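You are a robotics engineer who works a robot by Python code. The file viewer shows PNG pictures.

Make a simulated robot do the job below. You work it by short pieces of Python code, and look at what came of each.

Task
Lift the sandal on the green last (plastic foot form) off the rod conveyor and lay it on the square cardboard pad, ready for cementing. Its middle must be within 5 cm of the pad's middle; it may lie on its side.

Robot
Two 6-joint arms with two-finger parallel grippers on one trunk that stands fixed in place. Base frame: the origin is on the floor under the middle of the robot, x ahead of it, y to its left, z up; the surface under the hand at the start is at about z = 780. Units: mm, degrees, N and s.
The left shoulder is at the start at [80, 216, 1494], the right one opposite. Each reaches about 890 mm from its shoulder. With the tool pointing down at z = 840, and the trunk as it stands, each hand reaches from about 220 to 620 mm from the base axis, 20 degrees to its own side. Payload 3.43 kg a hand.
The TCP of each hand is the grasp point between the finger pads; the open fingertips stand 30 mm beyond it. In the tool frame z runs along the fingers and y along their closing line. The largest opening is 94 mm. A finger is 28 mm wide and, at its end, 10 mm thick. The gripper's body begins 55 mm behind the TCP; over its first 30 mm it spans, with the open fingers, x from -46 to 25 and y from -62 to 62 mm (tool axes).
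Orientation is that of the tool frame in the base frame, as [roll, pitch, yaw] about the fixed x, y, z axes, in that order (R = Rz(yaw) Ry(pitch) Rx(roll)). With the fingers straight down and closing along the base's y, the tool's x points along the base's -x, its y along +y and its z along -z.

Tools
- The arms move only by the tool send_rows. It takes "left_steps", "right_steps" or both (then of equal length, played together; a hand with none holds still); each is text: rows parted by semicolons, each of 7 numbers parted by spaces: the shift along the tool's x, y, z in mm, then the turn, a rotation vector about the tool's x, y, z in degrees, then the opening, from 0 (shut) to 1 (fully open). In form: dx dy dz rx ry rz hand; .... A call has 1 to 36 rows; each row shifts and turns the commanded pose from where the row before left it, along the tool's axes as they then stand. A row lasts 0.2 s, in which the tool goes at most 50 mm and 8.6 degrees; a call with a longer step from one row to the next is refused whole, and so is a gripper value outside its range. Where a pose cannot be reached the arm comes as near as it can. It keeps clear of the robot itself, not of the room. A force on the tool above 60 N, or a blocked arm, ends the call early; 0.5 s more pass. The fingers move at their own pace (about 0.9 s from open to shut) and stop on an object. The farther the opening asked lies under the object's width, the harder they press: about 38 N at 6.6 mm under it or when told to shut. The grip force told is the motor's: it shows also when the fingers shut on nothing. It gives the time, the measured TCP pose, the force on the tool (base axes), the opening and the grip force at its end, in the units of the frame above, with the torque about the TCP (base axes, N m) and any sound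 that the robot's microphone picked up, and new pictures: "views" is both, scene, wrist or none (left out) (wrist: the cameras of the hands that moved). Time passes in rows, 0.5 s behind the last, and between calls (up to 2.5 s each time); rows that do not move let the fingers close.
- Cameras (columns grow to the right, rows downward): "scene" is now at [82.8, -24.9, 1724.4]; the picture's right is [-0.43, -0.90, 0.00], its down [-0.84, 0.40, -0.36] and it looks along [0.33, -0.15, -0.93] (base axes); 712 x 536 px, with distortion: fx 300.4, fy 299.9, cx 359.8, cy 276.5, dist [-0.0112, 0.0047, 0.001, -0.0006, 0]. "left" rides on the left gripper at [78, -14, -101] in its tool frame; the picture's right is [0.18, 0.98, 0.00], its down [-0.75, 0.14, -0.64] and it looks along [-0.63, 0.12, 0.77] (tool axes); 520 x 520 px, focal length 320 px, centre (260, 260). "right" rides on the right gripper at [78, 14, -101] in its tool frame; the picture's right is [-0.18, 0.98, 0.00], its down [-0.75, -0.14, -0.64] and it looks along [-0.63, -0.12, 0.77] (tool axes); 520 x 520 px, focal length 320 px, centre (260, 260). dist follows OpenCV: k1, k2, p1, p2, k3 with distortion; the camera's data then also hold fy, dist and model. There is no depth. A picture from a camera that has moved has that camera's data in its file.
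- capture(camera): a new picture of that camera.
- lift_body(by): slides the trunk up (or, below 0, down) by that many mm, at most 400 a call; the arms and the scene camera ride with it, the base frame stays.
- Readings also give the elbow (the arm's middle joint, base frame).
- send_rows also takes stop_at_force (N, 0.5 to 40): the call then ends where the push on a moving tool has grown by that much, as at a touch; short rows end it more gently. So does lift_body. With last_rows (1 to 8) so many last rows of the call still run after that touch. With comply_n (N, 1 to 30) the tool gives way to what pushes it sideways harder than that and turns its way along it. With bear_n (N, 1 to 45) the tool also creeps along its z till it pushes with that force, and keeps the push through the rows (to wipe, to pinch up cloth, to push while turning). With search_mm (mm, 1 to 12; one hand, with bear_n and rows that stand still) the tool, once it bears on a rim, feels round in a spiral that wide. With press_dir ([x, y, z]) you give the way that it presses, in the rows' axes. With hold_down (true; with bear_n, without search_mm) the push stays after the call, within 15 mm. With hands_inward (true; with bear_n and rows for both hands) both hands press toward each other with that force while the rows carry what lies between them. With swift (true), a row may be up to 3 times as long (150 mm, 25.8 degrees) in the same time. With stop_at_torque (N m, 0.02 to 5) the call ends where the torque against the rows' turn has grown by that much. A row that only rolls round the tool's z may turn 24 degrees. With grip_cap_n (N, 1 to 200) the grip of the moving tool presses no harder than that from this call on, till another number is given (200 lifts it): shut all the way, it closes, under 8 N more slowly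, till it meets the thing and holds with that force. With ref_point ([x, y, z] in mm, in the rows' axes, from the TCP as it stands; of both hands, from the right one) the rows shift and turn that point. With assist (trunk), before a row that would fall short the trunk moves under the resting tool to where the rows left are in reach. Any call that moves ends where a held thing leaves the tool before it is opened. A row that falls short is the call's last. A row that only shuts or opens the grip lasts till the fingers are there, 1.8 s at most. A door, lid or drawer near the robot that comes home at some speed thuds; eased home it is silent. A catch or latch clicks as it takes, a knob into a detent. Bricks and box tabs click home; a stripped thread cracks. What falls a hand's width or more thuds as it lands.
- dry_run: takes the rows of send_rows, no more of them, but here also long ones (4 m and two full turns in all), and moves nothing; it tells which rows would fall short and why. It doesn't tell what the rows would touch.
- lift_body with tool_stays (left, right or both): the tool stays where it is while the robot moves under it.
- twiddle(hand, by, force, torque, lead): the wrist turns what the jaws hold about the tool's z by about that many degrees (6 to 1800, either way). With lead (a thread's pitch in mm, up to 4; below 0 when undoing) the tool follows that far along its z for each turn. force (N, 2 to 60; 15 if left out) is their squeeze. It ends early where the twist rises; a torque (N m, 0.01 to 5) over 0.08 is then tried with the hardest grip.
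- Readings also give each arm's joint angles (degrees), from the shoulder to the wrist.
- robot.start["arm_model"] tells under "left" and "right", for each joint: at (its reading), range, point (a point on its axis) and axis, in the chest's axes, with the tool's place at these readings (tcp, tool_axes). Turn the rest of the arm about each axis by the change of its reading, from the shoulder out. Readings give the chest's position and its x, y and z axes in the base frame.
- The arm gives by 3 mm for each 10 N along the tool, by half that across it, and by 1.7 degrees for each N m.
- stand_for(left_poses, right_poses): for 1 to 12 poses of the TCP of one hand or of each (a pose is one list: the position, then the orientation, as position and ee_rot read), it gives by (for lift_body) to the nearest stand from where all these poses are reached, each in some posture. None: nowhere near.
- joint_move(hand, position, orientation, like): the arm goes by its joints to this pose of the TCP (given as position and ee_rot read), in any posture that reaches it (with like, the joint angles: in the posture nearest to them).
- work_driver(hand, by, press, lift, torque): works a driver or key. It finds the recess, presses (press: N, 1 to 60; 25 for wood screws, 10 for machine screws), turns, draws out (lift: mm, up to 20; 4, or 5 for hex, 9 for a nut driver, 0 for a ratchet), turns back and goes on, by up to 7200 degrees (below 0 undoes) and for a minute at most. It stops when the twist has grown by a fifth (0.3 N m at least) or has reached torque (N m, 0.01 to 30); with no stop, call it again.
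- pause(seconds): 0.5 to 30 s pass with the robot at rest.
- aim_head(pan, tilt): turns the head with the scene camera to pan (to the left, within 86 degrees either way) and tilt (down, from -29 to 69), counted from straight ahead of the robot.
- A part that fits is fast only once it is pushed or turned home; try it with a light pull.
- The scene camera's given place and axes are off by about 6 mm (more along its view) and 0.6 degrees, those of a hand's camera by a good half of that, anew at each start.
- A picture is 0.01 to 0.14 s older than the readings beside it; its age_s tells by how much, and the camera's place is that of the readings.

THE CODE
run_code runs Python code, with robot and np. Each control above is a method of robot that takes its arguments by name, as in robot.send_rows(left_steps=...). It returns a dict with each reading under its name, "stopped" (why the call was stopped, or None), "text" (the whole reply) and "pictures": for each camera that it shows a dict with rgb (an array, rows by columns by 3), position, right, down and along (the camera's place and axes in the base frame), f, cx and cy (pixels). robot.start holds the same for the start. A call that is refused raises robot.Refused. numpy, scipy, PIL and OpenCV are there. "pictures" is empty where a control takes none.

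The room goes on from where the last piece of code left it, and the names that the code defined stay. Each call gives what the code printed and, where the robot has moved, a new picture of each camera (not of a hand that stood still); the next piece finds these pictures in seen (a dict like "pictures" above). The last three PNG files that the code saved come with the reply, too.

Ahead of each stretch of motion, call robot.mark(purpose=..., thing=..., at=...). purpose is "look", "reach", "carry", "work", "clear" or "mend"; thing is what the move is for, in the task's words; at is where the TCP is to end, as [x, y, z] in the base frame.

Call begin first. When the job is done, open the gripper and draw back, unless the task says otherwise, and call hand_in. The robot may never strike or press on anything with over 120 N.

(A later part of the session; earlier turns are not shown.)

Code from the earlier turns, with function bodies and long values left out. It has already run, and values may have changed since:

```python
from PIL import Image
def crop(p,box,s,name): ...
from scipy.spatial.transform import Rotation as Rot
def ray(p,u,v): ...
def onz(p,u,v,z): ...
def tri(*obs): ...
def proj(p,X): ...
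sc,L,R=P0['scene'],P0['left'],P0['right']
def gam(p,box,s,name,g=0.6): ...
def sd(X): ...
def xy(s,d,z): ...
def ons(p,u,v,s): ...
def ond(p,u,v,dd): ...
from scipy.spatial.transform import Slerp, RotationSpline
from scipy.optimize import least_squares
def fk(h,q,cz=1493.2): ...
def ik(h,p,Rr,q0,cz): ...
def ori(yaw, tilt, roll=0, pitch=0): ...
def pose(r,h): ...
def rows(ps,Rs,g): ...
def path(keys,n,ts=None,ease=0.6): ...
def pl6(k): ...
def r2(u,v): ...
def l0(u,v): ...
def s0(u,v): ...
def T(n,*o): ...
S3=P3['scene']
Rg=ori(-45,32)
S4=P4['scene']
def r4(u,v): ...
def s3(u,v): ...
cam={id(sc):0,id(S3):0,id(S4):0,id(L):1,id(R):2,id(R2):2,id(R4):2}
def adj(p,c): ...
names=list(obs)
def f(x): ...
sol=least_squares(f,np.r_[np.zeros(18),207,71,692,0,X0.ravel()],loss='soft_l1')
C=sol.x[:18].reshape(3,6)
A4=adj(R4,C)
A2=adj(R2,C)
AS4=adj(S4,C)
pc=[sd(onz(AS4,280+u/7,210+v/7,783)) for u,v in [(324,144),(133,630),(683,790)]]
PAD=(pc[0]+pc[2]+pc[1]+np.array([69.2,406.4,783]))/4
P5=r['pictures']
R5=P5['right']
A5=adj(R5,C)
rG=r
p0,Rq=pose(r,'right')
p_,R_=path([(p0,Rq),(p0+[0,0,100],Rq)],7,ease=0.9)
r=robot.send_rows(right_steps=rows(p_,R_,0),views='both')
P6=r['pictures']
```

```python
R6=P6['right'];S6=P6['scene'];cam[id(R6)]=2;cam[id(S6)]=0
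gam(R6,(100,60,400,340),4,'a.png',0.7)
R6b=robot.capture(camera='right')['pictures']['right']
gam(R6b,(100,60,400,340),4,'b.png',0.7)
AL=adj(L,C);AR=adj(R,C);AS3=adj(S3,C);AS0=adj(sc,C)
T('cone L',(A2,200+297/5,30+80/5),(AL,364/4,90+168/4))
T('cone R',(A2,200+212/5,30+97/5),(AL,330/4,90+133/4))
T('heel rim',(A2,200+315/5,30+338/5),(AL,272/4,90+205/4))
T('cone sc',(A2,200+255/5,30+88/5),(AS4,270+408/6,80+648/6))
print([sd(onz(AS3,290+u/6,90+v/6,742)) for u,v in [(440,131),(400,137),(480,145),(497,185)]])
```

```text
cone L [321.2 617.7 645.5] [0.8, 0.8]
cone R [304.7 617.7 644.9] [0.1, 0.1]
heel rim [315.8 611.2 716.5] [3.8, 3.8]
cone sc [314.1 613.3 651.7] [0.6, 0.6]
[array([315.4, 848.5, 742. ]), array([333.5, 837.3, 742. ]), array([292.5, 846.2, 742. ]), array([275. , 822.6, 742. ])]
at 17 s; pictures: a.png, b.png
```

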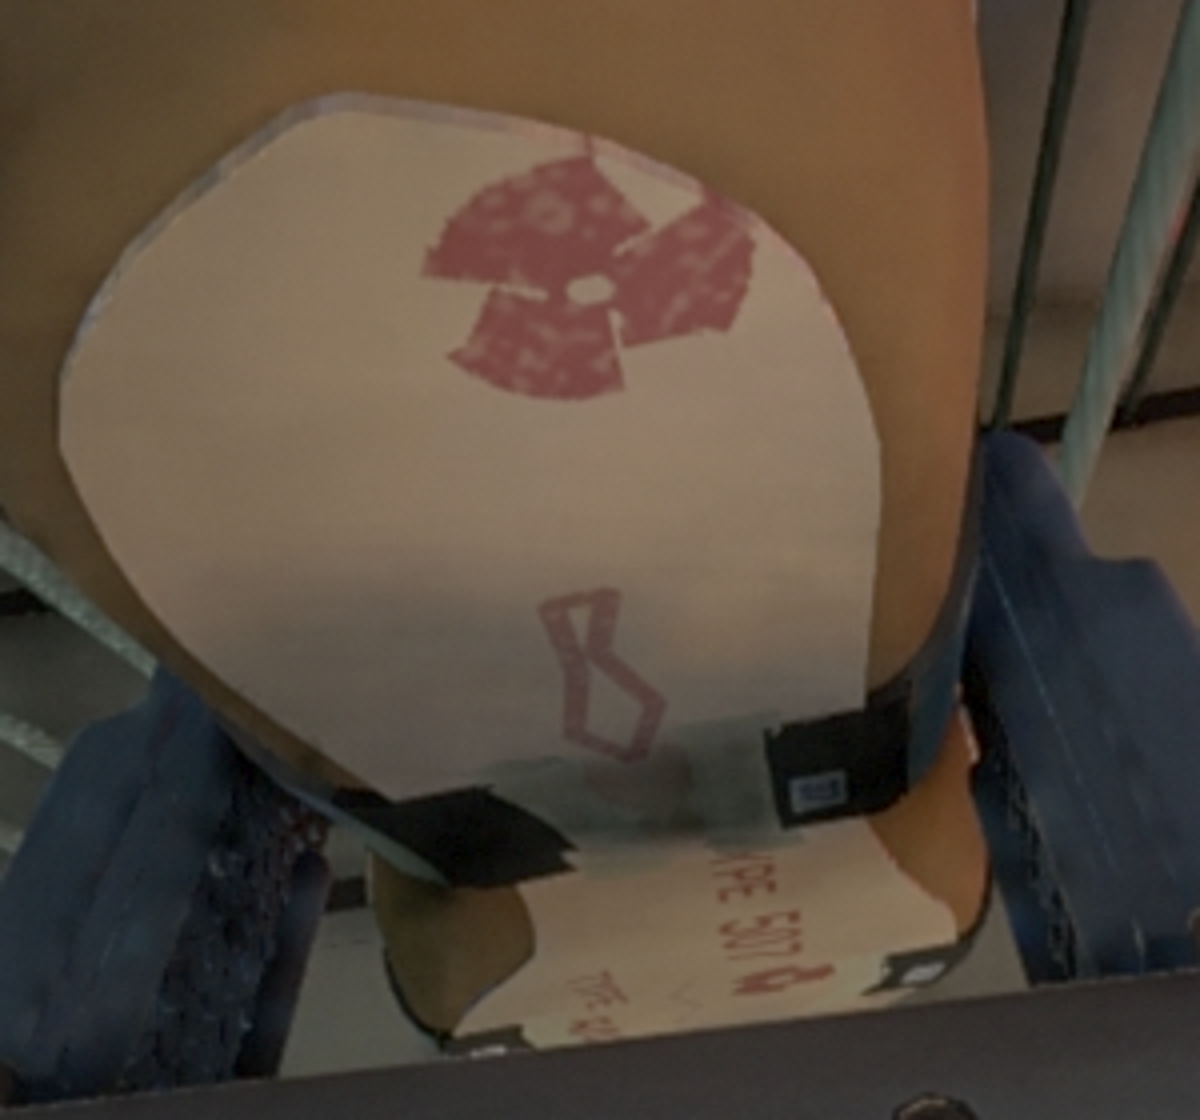

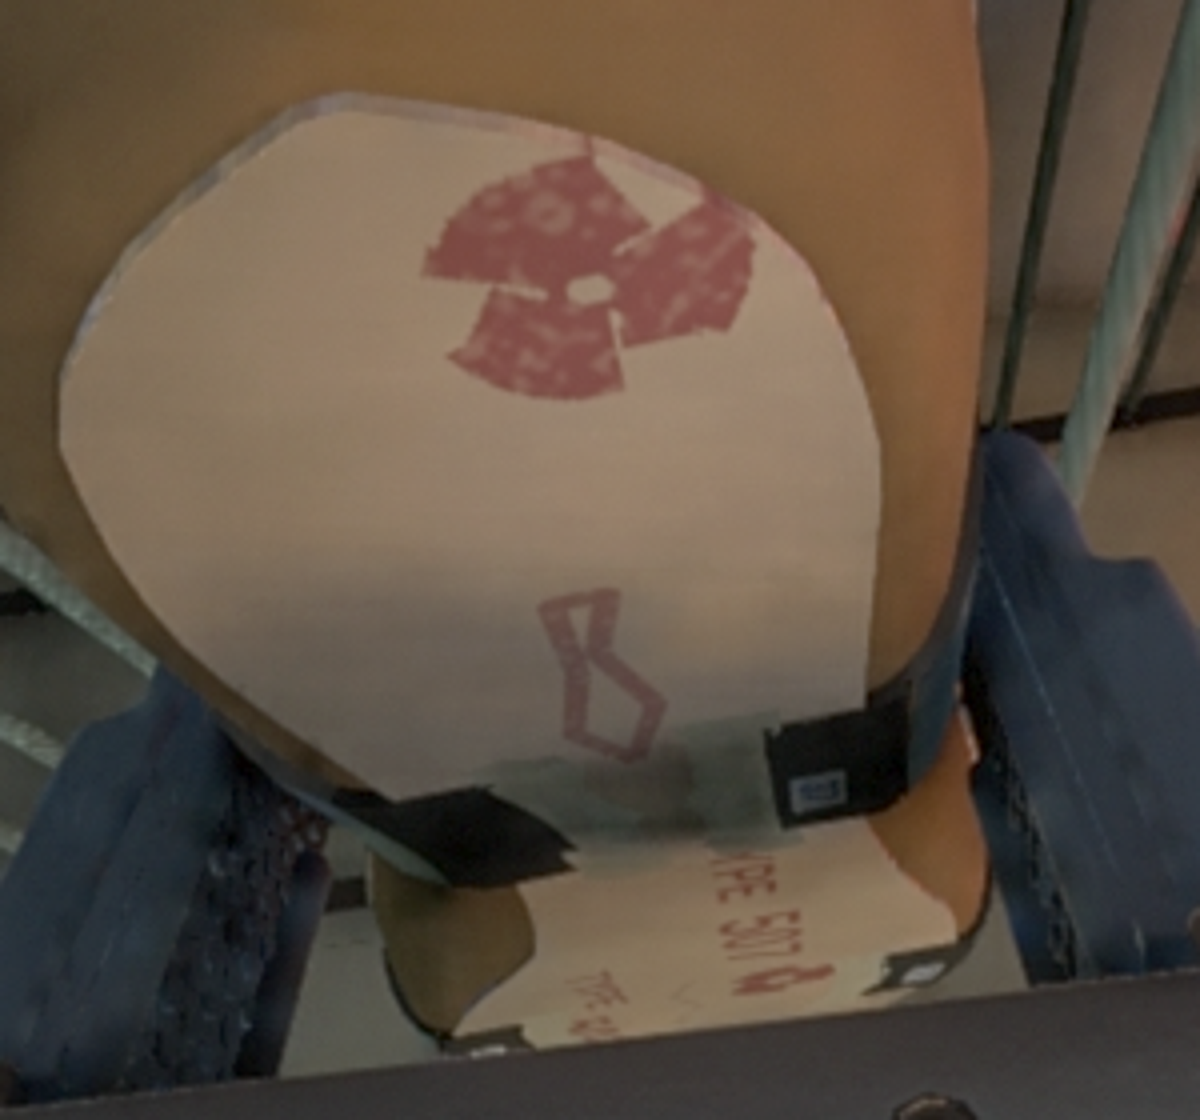

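```python
A6=adj(R6,C);AS6=adj(S6,C)
Xs=dict(zip(names,sol.x[22:].reshape(-1,3)))
o6=[('heel',A6,100+589/4,60+290/4),('bL',A6,100+818/4,60+792/4),('fish',A6,100+637/4,60+763/4),('strapR',A6,100+577/4,60+869/4),('bL2',A6,100+921/4,60+971/4),('flame',A6,100+783/4,60+979/4),
('bR2',AS6,270+598/6,50+271/6),('flame2',AS6,270+587/6,50+208/6)]
p6,Rq6=pose(r,'right');pG,RqG=pose(rG,'right')
def f6(x): return np.concatenate([proj(a,Rot.from_rotvec(x[3:],degrees=True).apply(Xs[n]-pG)+p6+x[:3])[0]-[u,v] for n,a,u,v in o6])
s6=least_squares(f6,np.zeros(6));print('shift',sd(s6.x[:3]),'turn about s,d,z',sd(s6.x[3:]),s6.fun)
model=np.array([xy(*k) for k in [(316,607,718),(295,613,720),(282,632,720),(277,660,720),(276,700,720),(277,733,722),(270,755,728),(266,785,731),(275,822,736),(292,846,738),(315,849,738),(335,837,737),(361,795,730),(362,775,728),(359,750,724),(354,720,720),(354,690,719),(351,648,718),(338,616,718),
(305,617,644),(321,617,644),(301,650,642),(325,650,642),(302,690,640),(324,690,640),(313,725,660),(313,780,695),(311,835,715),(305,625,749),(330,625,749),(280,790,747),(350,790,745)]])
def tolocal(X): return Rq6.inv().apply(Rot.from_rotvec(s6.x[3:],degrees=True).apply(X-pG)+s6.x[:3])
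ML=tolocal(model);COM=tolocal(xy(315,715,708));MID=tolocal(xy(315,724,703))
from scipy.spatial import ConvexHull
H=ConvexHull(ML)
for sx,eq in zip(H.simplices,H.equations):
    n=eq[:3];h=-(n@COM+eq[3]);F=COM+h*n;a,b,c=ML[sx]
    w=np.linalg.lstsq(np.c_[b-a,c-a],F-a,rcond=None)[0]
    if w.min()>-0.02 and w.sum()<1.02: print('rest',sx,np.round(n,2).tolist(),round(h))
print('lowest now',(Rq6.apply(ML)+p6)[:,2].min())
```

```text
shift [ 1.   1.4 -2.2] turn about s,d,z [-4.3 -2.9 -1. ] [ 0.3 -0.2 -0.1 -0.9 -0.4  2.1 -0.3 -1.7  0.3  0.2 -0.2  0.  -0.3 -1.2
  0.1 -1. ]
rest [29 31 30] [-0.48, 0.08, -0.87] 40
rest [29 17 13] [-0.12, 0.89, -0.45] 44
rest [24 27 23] [0.0, -0.05, 1.0] 49
rest [16 22 13] [0.21, 0.93, 0.32] 35
rest [ 0 19 20] [0.94, 0.01, -0.34] 106
rest [12 24 27] [-0.04, 0.51, 0.86] 43
rest [ 3 21  7] [0.18, -0.97, 0.17] 36
rest [ 3 28  7] [-0.18, -0.75, -0.64] 44
lowest now 736.8279200476695
at 17 s; pictures: none, as the robot has not moved
```

```python
LONG=tolocal(xy(315,850,725))-tolocal(xy(315,607,725));LONG/=np.linalg.norm(LONG)
def place(yaw,res,side=-1,off=(0,0,0)):
    n=np.array([0.18,-0.97,0.17]) if side<0 else np.array([0.21,0.93,0.32]);n/=np.linalg.norm(n)
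    a=LONG-n*(n@LONG);a/=np.linalg.norm(a);up=-n
    R0=Rot.from_matrix(np.array([a,np.cross(up,a),up]));Z=Rot.from_euler('z',yaw,degrees=True)
    Rr=Z*R0;Rp=Z*Rot.from_euler('x',side*res,degrees=True)*R0
    t=xy(*(PAD+off))-Rr.apply(MID);t[2]=783-Rr.apply(ML)[:,2].min()
    k=np.argmin(Rp.apply(ML)[:,2]);c=t+Rr.apply(ML[k]);c[2]=783
    return c-Rp.apply(ML[k]),Rp
def hand(w): return np.array([[x,sy*(w/2+10),30] for x in(-8,8) for sy in(-1,1)]+[[x,sy*(w/2+12),12] for x in(-14,14) for sy in(-1,1)]+[[x,y,z] for x in(-46,25) for y in(-62,62) for z in(-55,-85)])
for res in (15,20,25,30):
    p,Rp=place(10,res);Hh=Rp.apply(hand(94))+p;W=Rp.apply(ML)+p
    print(res,sd(p),'z axis',Rp.apply([0,0,1]).round(2).tolist(),'tip',Hh[:8,2].min().round(),'body',Hh[8:,2].min().round(),'com',(Rp.apply(COM)+p)[2].round(),'fore',W[7,2].round(),'low',np.argmin(W[:,2]))
for yaw in (-15,0,15,30,45):
  for cz in (1344,1394,1444,1494):
    p,Rp=place(yaw,22);q,e=ik('right',p,Rp,[10,-20,0,100,60,-60,0],cz);pts=fk('right',q,cz)[2]
    print(yaw,cz,q,round(e),'elbow',sd(pts[3]),pts[3][:2],'wrist',sd(pts[5]))
for yaw in (-45,-60,-75):
  for cz in (1344,1394,1444):
    p,Rp=place(yaw,22,1);q,e=ik('right',p,Rp,[-40,20,0,70,-60,-90,60],cz);pts=fk('right',q,cz)[2]
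    print('B',yaw,cz,q,round(e),'elbow',sd(pts[3]),pts[3][:2],'wrist',sd(pts[5]))
```

```text
15 [120.7 307.2 848.1] z axis [0.33, 0.86, -0.39] tip 784.0 body 808.0 com 834.0 fore 808.0 low 21
20 [124.1 302.3 854.2] z axis [0.33, 0.83, -0.46] tip 791.0 body 820.0 com 837.0 fore 816.0 low 21
25 [127.8 297.  859.7] z axis [0.34, 0.78, -0.52] tip 797.0 body 831.0 com 841.0 fore 824.0 low 21
30 [131.8 291.3 864.7] z axis [0.35, 0.74, -0.58] tip 803.0 body 842.0 com 844.0 fore 831.0 low 21
-15 1344 [ 11.8 -42.7   0.  121.6  62.3 -53.4 -14.7] 0 elbow [-214.7   26.3 1052.9] [-133.3 -170.4] wrist [-48.1 281.  955.2]
-15 1394 [ 11.8 -39.8   0.  111.1  67.7 -50.2 -23.4] 0 elbow [-206.3   39.2 1091.9] [-118.2 -173.6] wrist [-48.1 281.  955.2]
-15 1444 [ 11.8 -35.9   0.   99.6  73.9 -47.7 -32.9] 0 elbow [-195.    56.5 1129. ] [ -97.9 -177.8] wrist [-48.1 281.  955.2]
-15 1494 [ 11.8 -31.1   0.   86.8  81.3 -46.  -43.7] 0 elbow [-180.2   79.  1164.9] [ -71.6 -183.3] wrist [-48.1 281.  955.2]
0 1344 [ 24.4 -35.2   0.  118.9  61.8 -79.8 -23.9] 0 elbow [-157.7   42.3 1026.6] [ -81.6 -141.4] wrist [-48.2 334.1 955.2]
0 1394 [ 24.4 -32.8   0.  108.5  63.3 -76.1 -31.3] 0 elbow [-153.1   54.5 1069.6] [ -69.7 -146.8] wrist [-48.2 334.1 955.2]
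0 1444 [ 24.5 -29.5   0.   97.1  65.4 -72.6 -38.8] 0 elbow [-146.3   72.4 1110.5] [ -52.3 -154.7] wrist [-48.2 334.1 955.2]
0 1494 [ 24.5 -25.1   0.   84.1  68.1 -69.2 -47.1] 0 elbow [-137.2   96.9 1150.3] [ -28.5 -165.5] wrist [-48.2 334.1 955.2]
15 1344 [ 26.1 -26.7   0.  114.6  60.7 -96.4 -28.3] 0 elbow [-137.2   86.5 1003.9] [ -35.9 -158.2] wrist [-34.6 385.3 955.2]
15 1394 [ 26.1 -25.    0.  104.3  60.2 -92.2 -35.7] 0 elbow [-133.7   96.5 1050. ] [ -26.3 -162.8] wrist [-34.6 385.3 955.2]
15 1444 [ 26.1 -22.1   0.   92.9  60.2 -87.9 -43.1] 0 elbow [-128.   113.1 1094.4] [ -10.6 -170.5] wrist [-34.6 385.3 955.2]
15 1494 [ 26.1 -17.9   0.   79.7  60.8 -83.4 -51. ] 0 elbow [-119.8  137.2 1138. ] [  12.4 -181.7] wrist [-34.6 385.3 955.2]
30 1344 [  23.6  -18.5    0.   109.1   59.7 -108.6  -32.2] 0 elbow [-124.   135.2  988.7] [   7.9 -183.3] wrist [ -8.1 431.3 955.2]
30 1394 [  23.6  -17.     0.    98.9   57.5 -104.1  -40.1] 0 elbow [-120.8  143.5 1036.9] [  16.  -186.9] wrist [ -8.1 431.3 955.2]
30 1444 [ 23.6 -14.4   0.   87.3  56.  -99.1 -47.7] 0 elbow [-114.8  158.8 1084. ] [  31.1 -193.5] wrist [ -8.1 431.3 955.2]
30 1494 [ 23.6 -10.4   0.   73.6  55.1 -93.7 -55.7] 0 elbow [-105.5  182.7 1131. ] [  54.6 -203.7] wrist [ -8.1 431.3 955.2]
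45 1344 [  18.6  -12.1    0.   103.6   57.8 -115.   -37.1] 12 elbow [-112.7  173.9  982.1] [  43.3 -202.6] wrist [ 29.2 459.  953.6]
45 1394 [  19.4   -9.4    0.    92.4   54.4 -113.6  -45.4] 0 elbow [-104.9  188.7 1030.6] [  59.2 -207.6] wrist [ 29.3 468.9 955.2]
45 1444 [  19.4   -6.9    0.    80.5   51.5 -107.9  -53.3] 0 elbow [ -97.9  203.4 1080. ] [  74.6 -213. ] wrist [ 29.3 468.9 955.2]
45 1494 [  19.4   -2.6    0.    66.    49.5 -101.4  -61.5] 0 elbow [ -86.2  227.8 1130.5] [ 100.1 -222. ] wrist [ 29.3 468.9 955.2]
B -45 1344 [ -47.7   -3.2    0.    96.3  -39.  -115.    65.2] 86 elbow [-78.6 208.6 980.3] [  91.9 -203.1] wrist [240.1 193.7 960.3]
B -45 1394 [ -48.     2.2    0.    81.4  -34.6 -115.    72.5] 58 elbow [ -44.3  206.7 1033.5] [ 114.9 -177.5] wrist [266.8 190.2 961.5]
B -45 1444 [ -48.6    8.9    0.    64.7  -30.4 -115.    79.6] 22 elbow [  -2.7  203.6 1091.9] [ 142.1 -145.9] wrist [290.8 185.3 966.4]
B -60 1344 [ -42.4    0.3    0.    91.2  -31.2 -115.    77.3] 108 elbow [-56.  211.2 982. ] [ 109.7 -188.9] wrist [262.1 225.8 953.3]
B -60 1394 [ -42.5   11.1    0.    66.1  -26.2 -115.    85.7] 74 elbow [  10.9  214.  1045.7] [ 159.  -143.7] wrist [312.1 227.2 939.3]
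B -60 1444 [ -42.8   19.5    0.    46.2  -21.9 -115.    92. ] 29 elbow [  60.5  215.3 1114.9] [ 195.  -109.4] wrist [334.6 225.7 950.5]
B -75 1344 [ -36.8    5.5    0.    82.8  -21.  -115.    91.6] 123 elbow [-24.2 219.6 987. ] [ 138.2 -172.4] wrist [288.9 264.7 940.8]
B -75 1394 [ -36.8   44.7    0.     2.   -12.1 -109.5  105.4] 55 elbow [ 183.2  249.6 1162.7] [306.  -46.9] wrist [386.8 279.  917.9]
B -75 1444 [ -36.9   27.2    0.    33.3  -13.2 -115.   102.3] 26 elbow [ 101.5  237.3 1138.8] [239.6 -96. ] wrist [356.9 273.6 950. ]
at 17 s; pictures: none, as the robot has not moved
```

```python
PP,RP=place(35,21,off=(0,12,0))
SL=Slerp([0,1],Rot.concatenate([Rq6,RP]));print('turn',np.degrees((Rq6.inv()*RP).magnitude()),'place',sd(PP),RP.apply([0,0,1]).round(2).tolist())
def SD(X): X=np.atleast_2d(X);return np.c_[(X[:,0]+X[:,1])/2**.5,(X[:,0]-X[:,1])/2**.5,X[:,2]]
def bd(X,lo,hi): return np.linalg.norm(np.maximum(0,np.maximum(np.array(lo)-X,X-np.array(hi))),axis=1).min()
def check(ps,Rs,q,czs):
    for p,Rr,cz in zip(ps,Rs,np.broadcast_to(czs,len(ps))):
        q,e=ik('right',p,Rr,q,cz);pts=SD(fk('right',q,cz)[2])
        arm=np.vstack([np.linspace(pts[1],pts[3],12),np.linspace(pts[3],pts[5],12),np.linspace(pts[5],sd(p),8)])
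        W=SD(Rr.apply(np.vstack([ML,hand(80),[[100,14,-110]]]))+p)
        print(sd(p).round(),q.round(),round(e),'hood',round(bd(arm,(-2e3,508,1125),(2e3,2e3,1400))),'elb',pts[3].round(),'ledge',round(bd(W,(-2e3,210,0),(2e3,475,783))),'box',round(bd(W,(380,230,0),(580,450,875))),'vial',round(bd(W,(325,300,0),(365,350,835))),'low',round(W[:,2].min()))
    return q
K1=(xy(215,545,885),SL(0.55))
p1,R1=path([(p6,Rq6),(xy(275,640,872),SL(0.22)),K1],10)
q=check(p1,R1,r['right_joint angles'],1194);print()
q=check([K1[0]]*4,[K1[1]]*4,q,[1250,1320,1380,1424]);print()
K2=(PP+[0,0,22],RP)
p2,R2_=path([K1,(xy(145,380,893),SL(0.88)),K2],11)
q=check(p2,R2_,q,1424)
print(robot.dry_run(right_steps=rows(p1,R1,0))['text'])
```

```text
turn 99.4223722873118 place [124.7 325.9 855.4] [-0.04, 0.88, -0.47]
[316. 699. 836.] [ -2.  38.   0.  73. -23. -88.  43.] 0 hood 115 elb [ 89. 381. 931.] ledge 124 box 117 vial 211 low 737
[310. 691. 842.] [ -1.  36.   0.  78. -20. -90.  40.] 0 hood 106 elb [ 81. 377. 923.] ledge 127 box 118 vial 205 low 745
[302. 679. 852.] [ -0.  34.   0.  85. -15. -93.  36.] 0 hood 94 elb [ 69. 372. 913.] ledge 123 box 123 vial 201 low 755
[290. 663. 863.] [  2.  31.   0.  92.  -9. -97.  31.] 0 hood 81 elb [ 55. 368. 902.] ledge 105 box 138 vial 200 low 765
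[278. 644. 871.] [   4.   28.    0.   99.   -2. -100.   27.] 0 hood 71 elb [ 40. 363. 893.] ledge 83 box 147 vial 204 low 773
[265. 625. 875.] [   6.   26.    0.  104.    6. -103.   24.] 0 hood 67 elb [ 24. 357. 883.] ledge 61 box 150 vial 198 low 778
[252. 605. 879.] [   9.   23.    0.  109.   13. -106.   20.] 0 hood 65 elb [ 10. 352. 876.] ledge 41 box 148 vial 184 low 783
[240. 585. 882.] [  11.   21.    0.  112.   21. -108.   18.] 0 hood 66 elb [ -3. 346. 869.] ledge 28 box 140 vial 175 low 788
[229. 568. 884.] [  13.   19.    0.  114.   27. -111.   16.] 0 hood 68 elb [-14. 341. 864.] ledge 22 box 134 vial 170 low 791
[221. 554. 885.] [  15.   18.    0.  116.   33. -112.   14.] 0 hood 71 elb [-22. 336. 861.] ledge 23 box 132 vial 166 low 793
[215. 545. 885.] [  16.   17.    0.  117.   36. -113.   13.] 0 hood 74 elb [-28. 333. 858.] ledge 18 box 133 vial 163 low 794

[215. 545. 885.] [  16.   12.    0.  112.   34. -105.    7.] 0 hood 74 elb [-41. 308. 904.] ledge 18 box 133 vial 163 low 794
[215. 545. 885.] [ 16.   8.   0. 104.  33. -95.   1.] 0 hood 74 elb [-53. 286. 967.] ledge 18 box 133 vial 163 low 794
[215. 545. 885.] [ 16.   6.   0.  95.  33. -86.  -5.] 0 hood 74 elb [ -58.  277. 1024.] ledge 18 box 133 vial 163 low 794
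[215. 545. 885.] [ 16.   6.   0.  87.  33. -80.  -9.] 0 hood 71 elb [ -58.  277. 1068.] ledge 18 box 133 vial 163 low 794

[215. 545. 885.] [ 16.   6.   0.  87.  33. -80.  -9.] 0 hood 71 elb [ -58.  277. 1068.] ledge 18 box 133 vial 163 low 794
[210. 534. 887.] [ 17.   5.   0.  89.  35. -81. -11.] 0 hood 73 elb [ -63.  270. 1066.] ledge 19 box 132 vial 159 low 796
[202. 517. 888.] [ 18.   3.   0.  90.  38. -84. -14.] 0 hood 76 elb [ -69.  260. 1064.] ledge 17 box 125 vial 150 low 799
[193. 496. 890.] [ 19.   1.   0.  92.  41. -87. -17.] 0 hood 79 elb [ -76.  249. 1063.] ledge 20 box 113 vial 139 low 803
[183. 473. 892.] [ 20.  -1.   0.  94.  44. -90. -20.] 0 hood 84 elb [ -83.  236. 1061.] ledge 23 box 105 vial 134 low 806
[172. 447. 892.] [ 21.  -4.   0.  95.  47. -93. -24.] 0 hood 92 elb [ -89.  223. 1060.] ledge 26 box 96 vial 129 low 809
[162. 422. 893.] [ 22.  -6.   0.  96.  50. -97. -27.] 0 hood 100 elb [ -95.  210. 1060.] ledge 29 box 90 vial 116 low 812
[152. 396. 893.] [  23.   -8.    0.   97.   52. -100.  -31.] 0 hood 109 elb [-100.  198. 1060.] ledge 32 box 88 vial 99 low 815
[142. 373. 893.] [  24.  -10.    0.   97.   54. -103.  -34.] 0 hood 120 elb [-104.  188. 1061.] ledge 34 box 95 vial 79 low 817
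[135. 353. 888.] [  24.  -11.    0.   95.   55. -106.  -38.] 0 hood 135 elb [-106.  181. 1061.] ledge 31 box 100 vial 69 low 814
[129. 337. 882.] [  24.  -11.    0.   94.   56. -107.  -41.] 0 hood 149 elb [-108.  176. 1062.] ledge 26 box 104 vial 68 low 809
[125. 326. 877.] [  24.  -12.    0.   92.   56. -108.  -43.] 0 hood 159 elb [-109.  174. 1062.] ledge 22 box 107 vial 66 low 805
every row is in reach
at 17 s; pictures: scene
```

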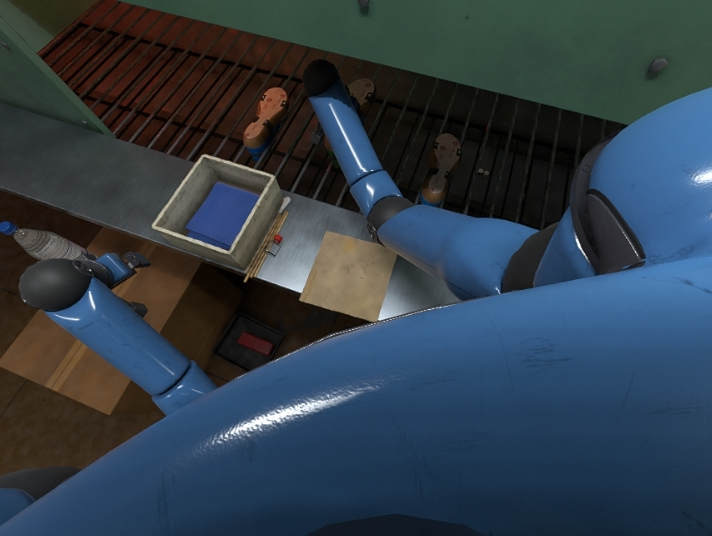

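```python
RV=(Rot.from_euler('z',-80,degrees=True)*RP*Rq6.inv()).as_rotvec()
def O(fy,fr): return Rot.from_euler('z',80*fy,degrees=True)*Rot.from_rotvec(RV*fr)*Rq6
K1=(xy(262,610,888),O(0.3,0.85))
p1,R1=path([(p6,Rq6),K1],10)
q=check(p1,R1,r['right_joint angles'],1194);print()
q=check([K1[0]]*4,[K1[1]]*4,q,[1250,1320,1380,1414]);print()
K2=(PP+[0,0,18],RP)
p2,R2_=path([K1,(xy(205,510,900),O(0.58,1)),(xy(142,372,898),O(0.92,1)),K2],14)
q=check(p2,R2_,q,1414)
print(robot.dry_run(right_steps=rows(p1,R1,0))['text'])
```

```text
[316. 699. 836.] [ -2.  38.   0.  73. -23. -88.  43.] 0 hood 115 elb [ 89. 381. 931.] ledge 124 box 117 vial 211 low 737
[313. 694. 839.] [ -1.  36.   0.  77. -20. -89.  42.] 0 hood 111 elb [ 81. 377. 923.] ledge 125 box 117 vial 207 low 741
[309. 687. 843.] [ -0.  33.   0.  83. -15. -89.  40.] 0 hood 106 elb [ 68. 372. 912.] ledge 127 box 120 vial 202 low 745
[303. 677. 849.] [  2.  30.   0.  89.  -9. -89.  37.] 0 hood 102 elb [ 52. 366. 900.] ledge 121 box 126 vial 199 low 751
[296. 666. 855.] [  4.  27.   0.  95.  -2. -88.  35.] 0 hood 99 elb [ 36. 359. 889.] ledge 110 box 137 vial 198 low 758
[289. 655. 862.] [  6.  24.   0. 100.   6. -88.  33.] 0 hood 99 elb [ 19. 352. 879.] ledge 95 box 139 vial 200 low 766
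[282. 643. 869.] [  9.  22.   0. 104.  15. -87.  31.] 0 hood 101 elb [  3. 346. 871.] ledge 80 box 128 vial 204 low 776
[276. 632. 875.] [ 12.  19.   0. 106.  23. -86.  29.] 0 hood 105 elb [-10. 339. 865.] ledge 67 box 119 vial 192 low 786
[270. 623. 881.] [ 14.  17.   0. 108.  30. -85.  27.] 0 hood 111 elb [-21. 333. 860.] ledge 58 box 113 vial 180 low 794
[265. 615. 885.] [ 16.  16.   0. 109.  36. -84.  25.] 0 hood 116 elb [-29. 328. 856.] ledge 53 box 109 vial 171 low 802
[262. 610. 888.] [ 17.  15.   0. 110.  39. -84.  23.] 0 hood 120 elb [-34. 325. 854.] ledge 50 box 108 vial 165 low 807

[262. 610. 888.] [ 17.  12.   0. 104.  40. -76.  17.] 0 hood 120 elb [-44. 306. 903.] ledge 50 box 108 vial 165 low 807
[262. 610. 888.] [ 17.   9.   0.  94.  43. -67.   9.] 0 hood 120 elb [-51. 294. 969.] ledge 50 box 108 vial 165 low 807
[262. 610. 888.] [ 17.   9.   0.  83.  47. -60.   0.] 0 hood 114 elb [ -51.  293. 1028.] ledge 50 box 108 vial 165 low 807
[262. 610. 888.] [ 17.  10.   0.  76.  50. -56.  -5.] 0 hood 105 elb [ -49.  297. 1064.] ledge 50 box 108 vial 165 low 807

[262. 610. 888.] [ 17.  10.   0.  76.  50. -56.  -5.] 0 hood 105 elb [ -49.  297. 1064.] ledge 50 box 108 vial 165 low 807
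[256. 600. 890.] [ 18.   9.   0.  78.  52. -59.  -8.] 0 hood 105 elb [ -54.  292. 1062.] ledge 42 box 110 vial 156 low 810
[247. 585. 892.] [ 20.   7.   0.  79.  54. -63. -10.] 0 hood 106 elb [ -59.  285. 1060.] ledge 36 box 108 vial 144 low 814
[236. 567. 895.] [ 21.   6.   0.  81.  57. -68. -14.] 0 hood 108 elb [ -65.  278. 1058.] ledge 38 box 108 vial 134 low 818
[224. 545. 898.] [ 23.   4.   0.  83.  59. -74. -17.] 0 hood 111 elb [ -71.  270. 1056.] ledge 40 box 106 vial 129 low 823
[211. 522. 900.] [ 24.   3.   0.  84.  61. -80. -21.] 0 hood 116 elb [ -75.  262. 1054.] ledge 43 box 115 vial 122 low 826
[198. 496. 900.] [ 26.   1.   0.  85.  62. -86. -24.] 0 hood 119 elb [ -80.  252. 1053.] ledge 45 box 122 vial 113 low 828
[185. 469. 900.] [ 26.  -1.   0.  88.  62. -91. -26.] 0 hood 122 elb [ -85.  239. 1051.] ledge 44 box 112 vial 110 low 827
[172. 441. 900.] [ 26.  -3.   0.  90.  61. -96. -29.] 0 hood 125 elb [ -89.  226. 1050.] ledge 44 box 93 vial 113 low 827
[160. 414. 899.] [  26.   -5.    0.   92.   61. -101.  -31.] 0 hood 127 elb [ -93.  214. 1050.] ledge 44 box 89 vial 110 low 827
[149. 390. 899.] [  26.   -7.    0.   94.   60. -105.  -34.] 0 hood 130 elb [ -97.  203. 1050.] ledge 43 box 94 vial 98 low 826
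[140. 368. 898.] [  25.   -9.    0.   95.   59. -108.  -36.] 0 hood 133 elb [-101.  193. 1050.] ledge 42 box 99 vial 81 low 825
[133. 350. 890.] [  25.  -10.    0.   95.   58. -108.  -38.] 0 hood 142 elb [-105.  183. 1051.] ledge 35 box 102 vial 72 low 818
[128. 336. 880.] [  24.  -11.    0.   94.   57. -109.  -41.] 0 hood 154 elb [-108.  176. 1052.] ledge 25 box 104 vial 69 low 808
[125. 326. 873.] [  24.  -12.    0.   94.   57. -109.  -42.] 0 hood 163 elb [-110.  172. 1052.] ledge 18 box 106 vial 64 low 801
every row is in reach
at 17 s; pictures: scene
```

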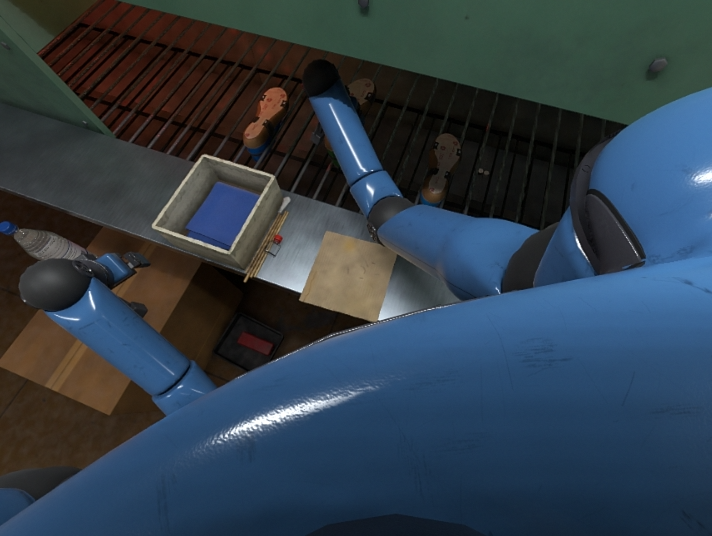

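```python
K1=(xy(282,643,880),O(0.19,0.6))
p1,R1=path([(p6,Rq6),K1],8,ease=0.8)
q=check(p1[-3:],R1[-3:],r['right_joint angles'],1194);check([K1[0]],[K1[1]],q,1414)
robot.mark(purpose='carry',thing='sandal on the green last',at=[float(v) for v in K1[0]])
r=robot.send_rows(right_steps=rows(p1,R1,0));print(r['stopped'],r['right_grip_width'],r['right_ft_force'])
if not r['stopped'] and r['right_grip_width']>68:
    r=robot.lift_body(by=220,tool_stays='right')
print(r['text']);print(sd(r['right_position']))
```

```text
[288. 653. 872.] [  8.  23.   0. 102.  10. -86.  33.] 0 hood 97 elb [ 11. 349. 875.] ledge 94 box 136 vial 203 low 777
[284. 646. 877.] [  9.  21.   0. 105.  15. -85.  31.] 0 hood 99 elb [  2. 344. 870.] ledge 86 box 130 vial 206 low 784
[282. 643. 880.] [ 10.  21.   0. 106.  17. -84.  31.] 0 hood 100 elb [ -3. 342. 868.] ledge 83 box 127 vial 207 low 788
[282. 643. 880.] [ 10.  14.   0.  74.  23. -49.  16.] 0 hood 88 elb [ -24.  311. 1072.] ledge 83 box 127 vial 207 low 788
None 74.2 [0.1, 0.1, -5.7]
time: 22.6
left_position: [501.6, 338.8, 1069.4]
left_ee_rot: [179.8, 31.9, -163.3]
left_ft_force: [-0.5, -0.2, 0.3]
left_moment: [-0.02, 0.0, -0.05]
left_grip_width: 93.9
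left_grip_force: 0.0
left_joint angles: [16.2, 5.4, 0.0, 127.2, -0.5, -100.6, 0.4]
left_elbow: [149.2, 235.7, 1056.1]
right_position: [653.0, -256.3, 878.9]
right_ee_rot: [142.2, 26.9, 135.1]
right_ft_force: [-0.1, -0.1, -6.1]
right_moment: [-0.06, 0.12, -0.03]
right_grip_width: 74.2
right_grip_force: 37.4
right_joint angles: [10.2, 13.7, 0.0, 74.7, 23.6, -48.5, 16.1]
right_elbow: [201.3, -236.7, 1071.4]
trunk travel left (down, up): [-745.0, 95.0]
chest position: [0.9, -1.1, 1412.1]
chest axes: [[1.0, 0.0, -0.0009], [0.0, 1.0, 0.0003], [0.0009, -0.0003, 1.0]]
head pan, tilt: [-25.2, 68.7]
[280.5 643.  878.9]
at 23 s; pictures: scene, right, left
```

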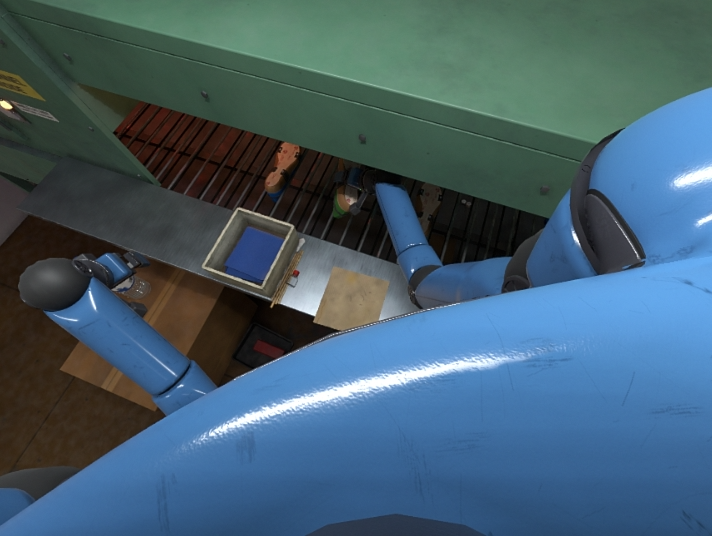

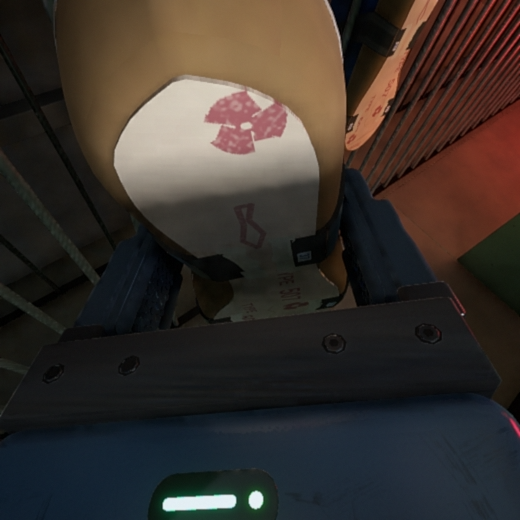

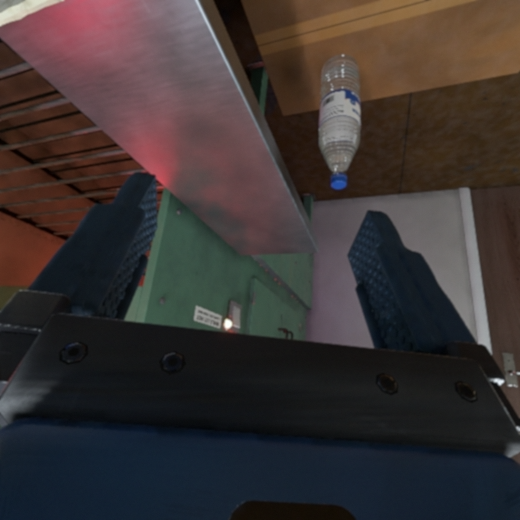

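```python
K2=(PP+[0,0,22],RP)
p2,R2_=path([pose(r,'right'),(xy(212,520,902),O(0.56,1)),(xy(142,372,900),O(0.92,1)),K2],20,ease=0.8)
d=robot.dry_run(right_steps=rows(p2,R2_,0))['text'];print(d)
q=check(p2[::2],R2_[::2],r['right_joint angles'],1412)
if 'every row' in d:
    robot.mark(purpose='carry',thing='sandal on the green last',at=[float(v) for v in K2[0]])
    r=robot.send_rows(right_steps=rows(p2,R2_,0),views='both');print(r['text']);print(sd(r['right_position']))
    P7=r['pictures'];S7=P7['scene'];cam[id(S7)]=0
    gam(S7,(280,230,430,345),7,'a.png',0.8)
    from PIL import ImageDraw
    im=Image.open('a.png');dr=ImageDraw.Draw(im);pp,RR=pose(r,'right')
    for u,v in (proj(adj(S7,C),RR.apply(ML)+pp)-[280,230])*7: dr.ellipse([u-3,v-3,u+3,v+3],fill='red')
    im.save('b.png')
```

```text
every row is in reach
[281. 643. 879.] [ 10.  14.   0.  75.  24. -49.  16.] 0 hood 90 elb [ -25.  310. 1069.] ledge 83 box 128 vial 207 low 786
[273. 631. 882.] [ 12.  12.   0.  77.  29. -51.  11.] 0 hood 91 elb [ -34.  303. 1065.] ledge 69 box 121 vial 193 low 792
[260. 608. 889.] [ 15.   9.   0.  81.  39. -57.   2.] 0 hood 93 elb [ -48.  291. 1060.] ledge 49 box 116 vial 168 low 802
[242. 576. 896.] [ 19.   6.   0.  84.  49. -66.  -8.] 0 hood 99 elb [ -61.  278. 1056.] ledge 35 box 114 vial 142 low 815
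[221. 537. 901.] [ 23.   4.   0.  84.  59. -77. -17.] 0 hood 110 elb [ -72.  267. 1053.] ledge 43 box 108 vial 127 low 826
[198. 492. 902.] [ 25.   1.   0.  86.  62. -87. -24.] 0 hood 118 elb [ -80.  251. 1051.] ledge 47 box 119 vial 111 low 830
[175. 445. 902.] [ 26.  -3.   0.  90.  62. -96. -28.] 0 hood 123 elb [ -88.  229. 1049.] ledge 46 box 94 vial 113 low 829
[154. 401. 901.] [  26.   -6.    0.   94.   60. -103.  -32.] 0 hood 127 elb [ -96.  208. 1048.] ledge 45 box 92 vial 105 low 828
[139. 365. 899.] [  25.   -9.    0.   96.   59. -108.  -35.] 0 hood 132 elb [-102.  190. 1048.] ledge 44 box 100 vial 81 low 827
[129. 339. 886.] [  24.  -11.    0.   96.   58. -109.  -39.] 0 hood 148 elb [-107.  177. 1050.] ledge 31 box 104 vial 71 low 814
[125. 326. 877.] [  24.  -12.    0.   95.   57. -109.  -41.] 0 hood 159 elb [-110.  171. 1050.] ledge 22 box 107 vial 66 low 805
time: 27.3
left_position: [501.5, 339.8, 1069.5]
left_ee_rot: [179.8, 32.0, -163.2]
left_ft_force: [-0.5, 0.3, -0.1]
left_moment: [0.03, 0.0, -0.03]
left_grip_width: 93.9
left_grip_force: 0.0
left_joint angles: [16.2, 5.4, 0.0, 127.2, -0.5, -100.7, 0.4]
left_elbow: [149.2, 235.7, 1056.1]
right_position: [319.8, -140.8, 878.7]
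right_ee_rot: [119.7, 19.0, -166.8]
right_ft_force: [0.0, -0.1, -6.2]
right_moment: [-0.16, 0.0, 0.01]
right_grip_width: 74.2
right_grip_force: 36.9
right_joint angles: [23.1, -12.3, 0.0, 95.2, 57.3, -108.8, -40.9]
right_elbow: [42.0, -199.7, 1051.2]
right joints allow a turn about the tool's z of: [210.0, -130.0]
trunk travel left (down, up): [-745.0, 95.0]
chest position: [-0.0, -0.4, 1412.2]
chest axes: [[1.0, 0.0, -0.0004], [0.0, 1.0, 0.0001], [0.0004, -0.0001, 1.0]]
head pan, tilt: [-25.2, 68.7]
[126.6 325.7 878.7]
at 27 s; pictures: scene, right, a.png, b.png
```

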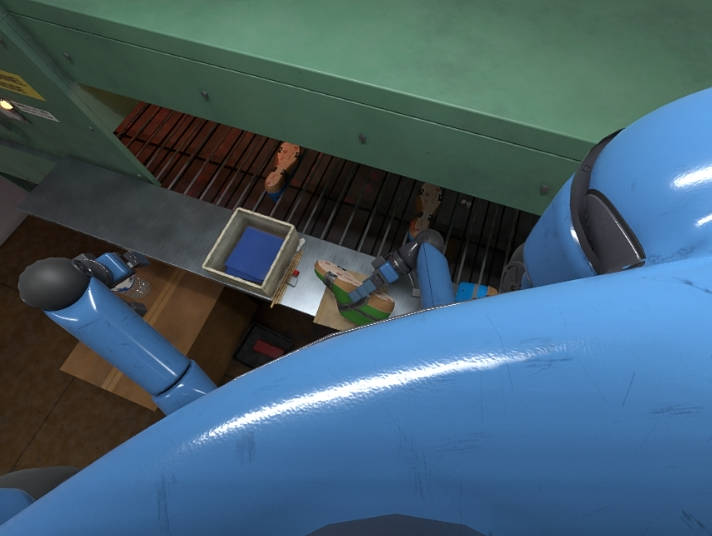

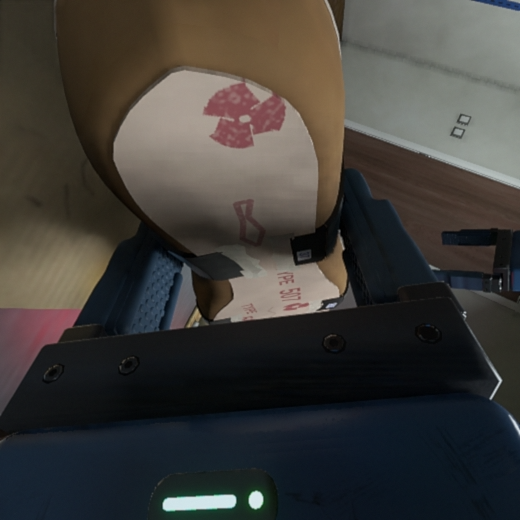

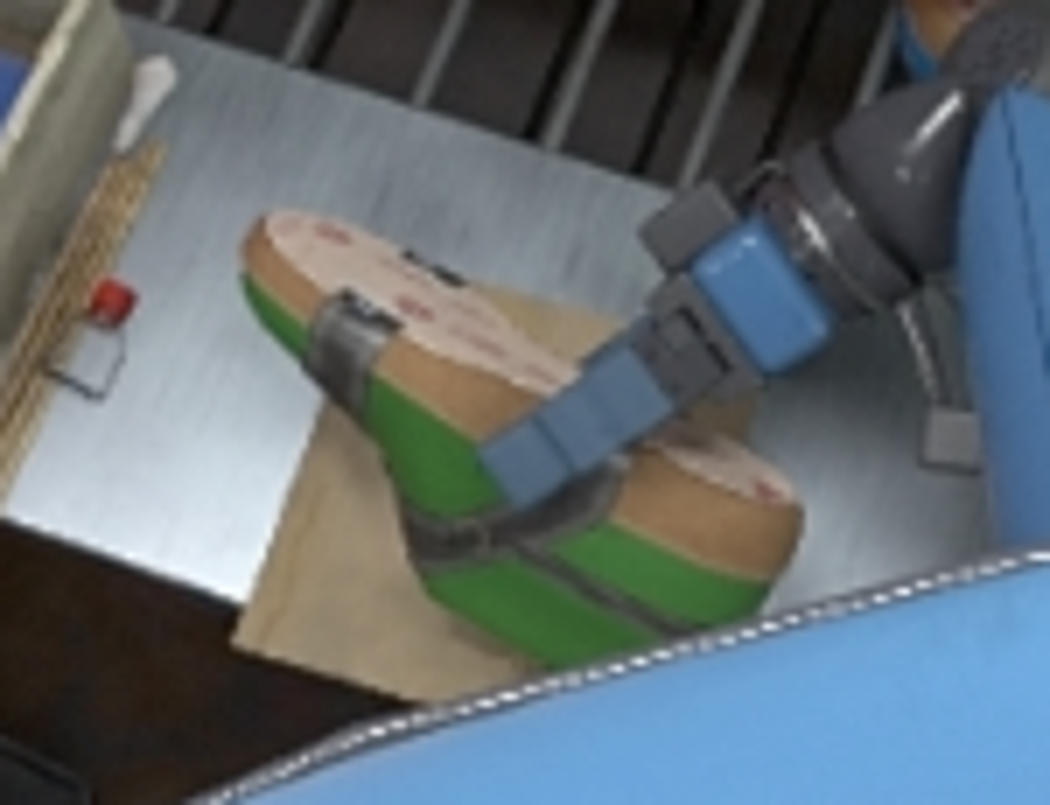

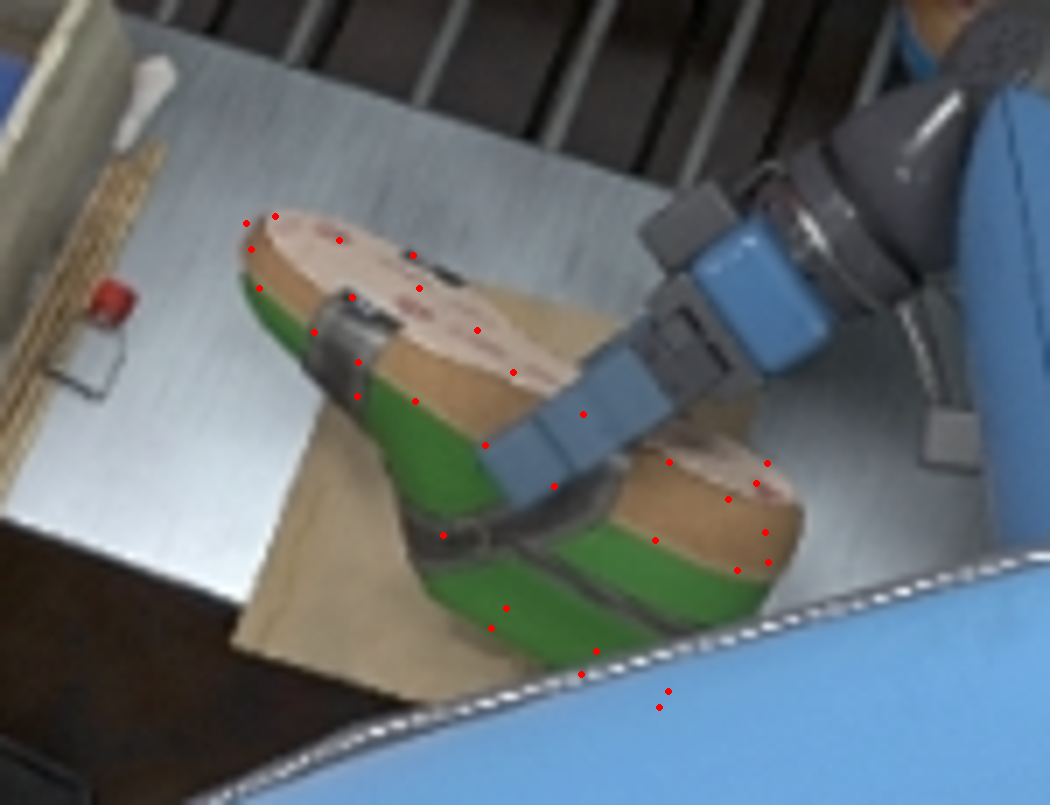

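```python
p0,Rq=pose(r,'right')
p_,R_=path([(p0,Rq),(p0+[0,0,-36],Rq)],10,ease=0)
robot.mark(purpose='carry',thing='sandal on the green last',at=[float(v) for v in PP])
r=robot.send_rows(right_steps=rows(p_,R_,0),stop_at_force=3.5,views='both');print(r['text']);print(sd(r['right_position']))
pp,RR=pose(r,'right');print('finger low',(RR.apply(hand(74))+pp)[:8,2].min(),(RR.apply(hand(94))+pp)[:8,2].min(),(RR.apply(hand(94))+pp)[8:,2].min())
gam(r['pictures']['scene'],(280,230,430,345),7,'a.png',0.8)
```

```text
time: 29.3
left_position: [501.5, 339.6, 1069.4]
left_ee_rot: [179.8, 31.9, -163.3]
left_ft_force: [0.2, 0.2, 0.7]
left_moment: [0.0, -0.01, -0.01]
left_grip_width: 93.9
left_grip_force: 0.1
left_joint angles: [16.2, 5.4, 0.0, 127.2, -0.5, -100.7, 0.4]
left_elbow: [149.2, 235.7, 1056.1]
right_position: [321.1, -139.8, 857.9]
right_ee_rot: [119.4, 18.9, -166.9]
right_ft_force: [0.7, -0.3, -5.0]
right_moment: [-0.17, 0.04, -0.01]
right_grip_width: 74.1
right_grip_force: 37.1
right_joint angles: [23.0, -11.4, 0.0, 90.2, 56.3, -106.7, -44.2]
right_elbow: [49.8, -201.8, 1048.6]
right joints allow a turn about the tool's z of: [210.0, -120.0]
trunk travel left (down, up): [-745.0, 95.0]
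chest position: [-0.0, -0.6, 1412.2]
chest axes: [[1.0, 0.0, -0.0004], [0.0, 1.0, 0.0002], [0.0004, -0.0002, 1.0]]
head pan, tilt: [-25.2, 68.7]
stopped in row 8 (right hand): the force on the tool changed by as much as was asked; the commanded pose now lies on the row's line, as far along as the tool got
[128.2 325.9 857.9]
finger low 802.6361513756212 794.3937250645297 824.2430483801608
at 29 s; pictures: scene, right, a.png
```

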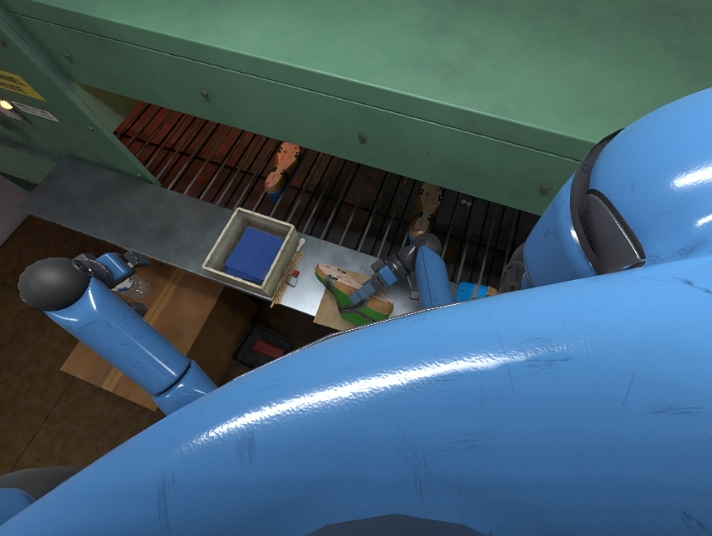

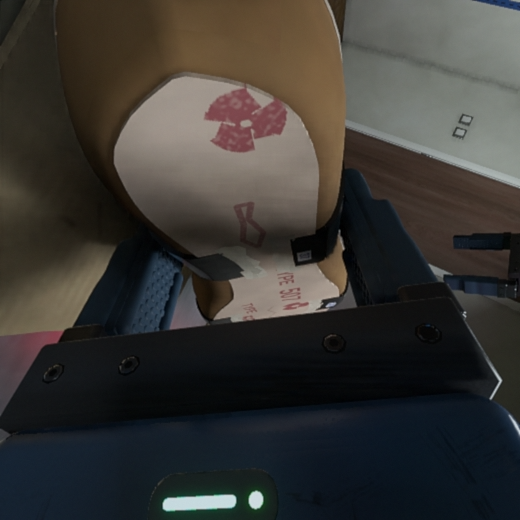

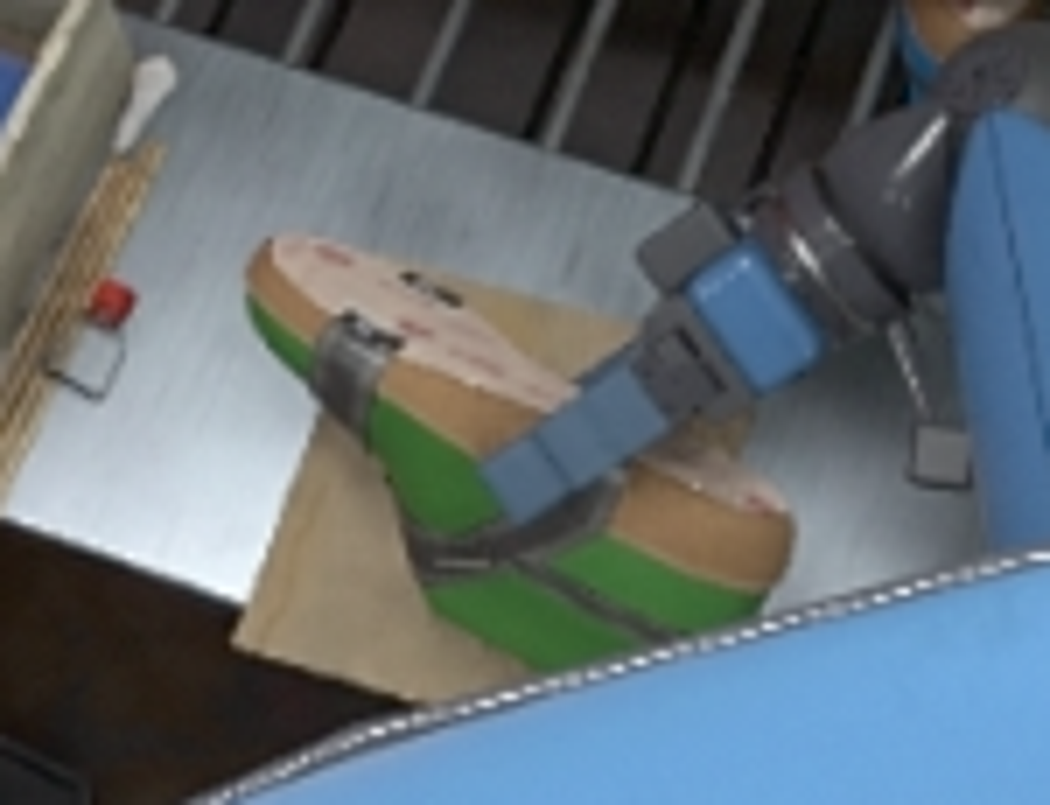

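```python
W=RR.apply(ML)+pp;c=W[np.argmin(W[:,2])];ax=np.array([np.cos(np.radians(35)),np.sin(np.radians(35)),0])
ang=[0,1.5,3.2,4.8,6,6,6,6,6]
Q=[Rot.from_rotvec(ax*a,degrees=True) for a in ang]
p_=[c+k.apply(pp-c) for k in Q];R_=[k*RR for k in Q]
Hh=R_[-1].apply(hand(94))+p_[-1];print(sd(c),sd(p_[-1]),Hh[:8,2].min(),Hh[8:,2].min())
st=rows(p_,R_,[0,0,0,0,0.8,0.86,0.93,1]);d=robot.dry_run(right_steps=st)['text'];print(d)
if 'every row' in d and p_[-1][2]<pp[2] and Hh[:,2].min()>785:
    robot.mark(purpose='carry',thing='sandal on the green last',at=[float(v) for v in p_[-1]])
    r=robot.send_rows(right_steps=st,views='both');print(r['text']);print(sd(r['right_position']))
    gam(r['pictures']['scene'],(280,230,430,345),7,'a.png',0.8)
```

```text
[ 95.6 253.3 786. ] [127.  333.  850.6] 786.7694079037102 810.1341003931572
every row is in reach
time: 32.0
left_position: [501.1, 339.6, 1069.6]
left_ee_rot: [179.7, 32.0, -163.1]
left_ft_force: [0.6, -0.9, 0.1]
left_mean force: [-0.04, 0.07, 0.04]
left_moment: [-0.02, 0.02, 0.02]
left_grip_width: 93.9
left_grip_force: 0.0
left_joint angles: [16.2, 5.4, 0.0, 127.2, -0.5, -100.6, 0.4]
left_elbow: [149.2, 235.7, 1056.1]
right_position: [322.4, -145.2, 849.5]
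right_ee_rot: [113.8, 16.4, -168.8]
right_ft_force: [-1.6, 1.5, 2.3]
right_mean force: [-0.11, 0.49, -1.77]
right_moment: [0.08, 0.2, 0.02]
right_grip_width: 93.2
right_grip_force: 0.0
right_joint angles: [24.8, -8.1, 0.0, 82.8, 58.7, -109.2, -44.6]
right_elbow: [66.8, -207.7, 1047.7]
right joints allow a turn about the tool's z of: [210.0, -120.0]
trunk travel left (down, up): [-745.0, 95.0]
chest position: [-0.1, -0.4, 1413.5]
chest axes: [[1.0, 0.0, 0.0], [0.0, 1.0, 0.0001], [0.0, -0.0001, 1.0]]
head pan, tilt: [-25.2, 68.7]
[125.3 330.6 849.5]
at 32 s; pictures: scene, right, a.png
```

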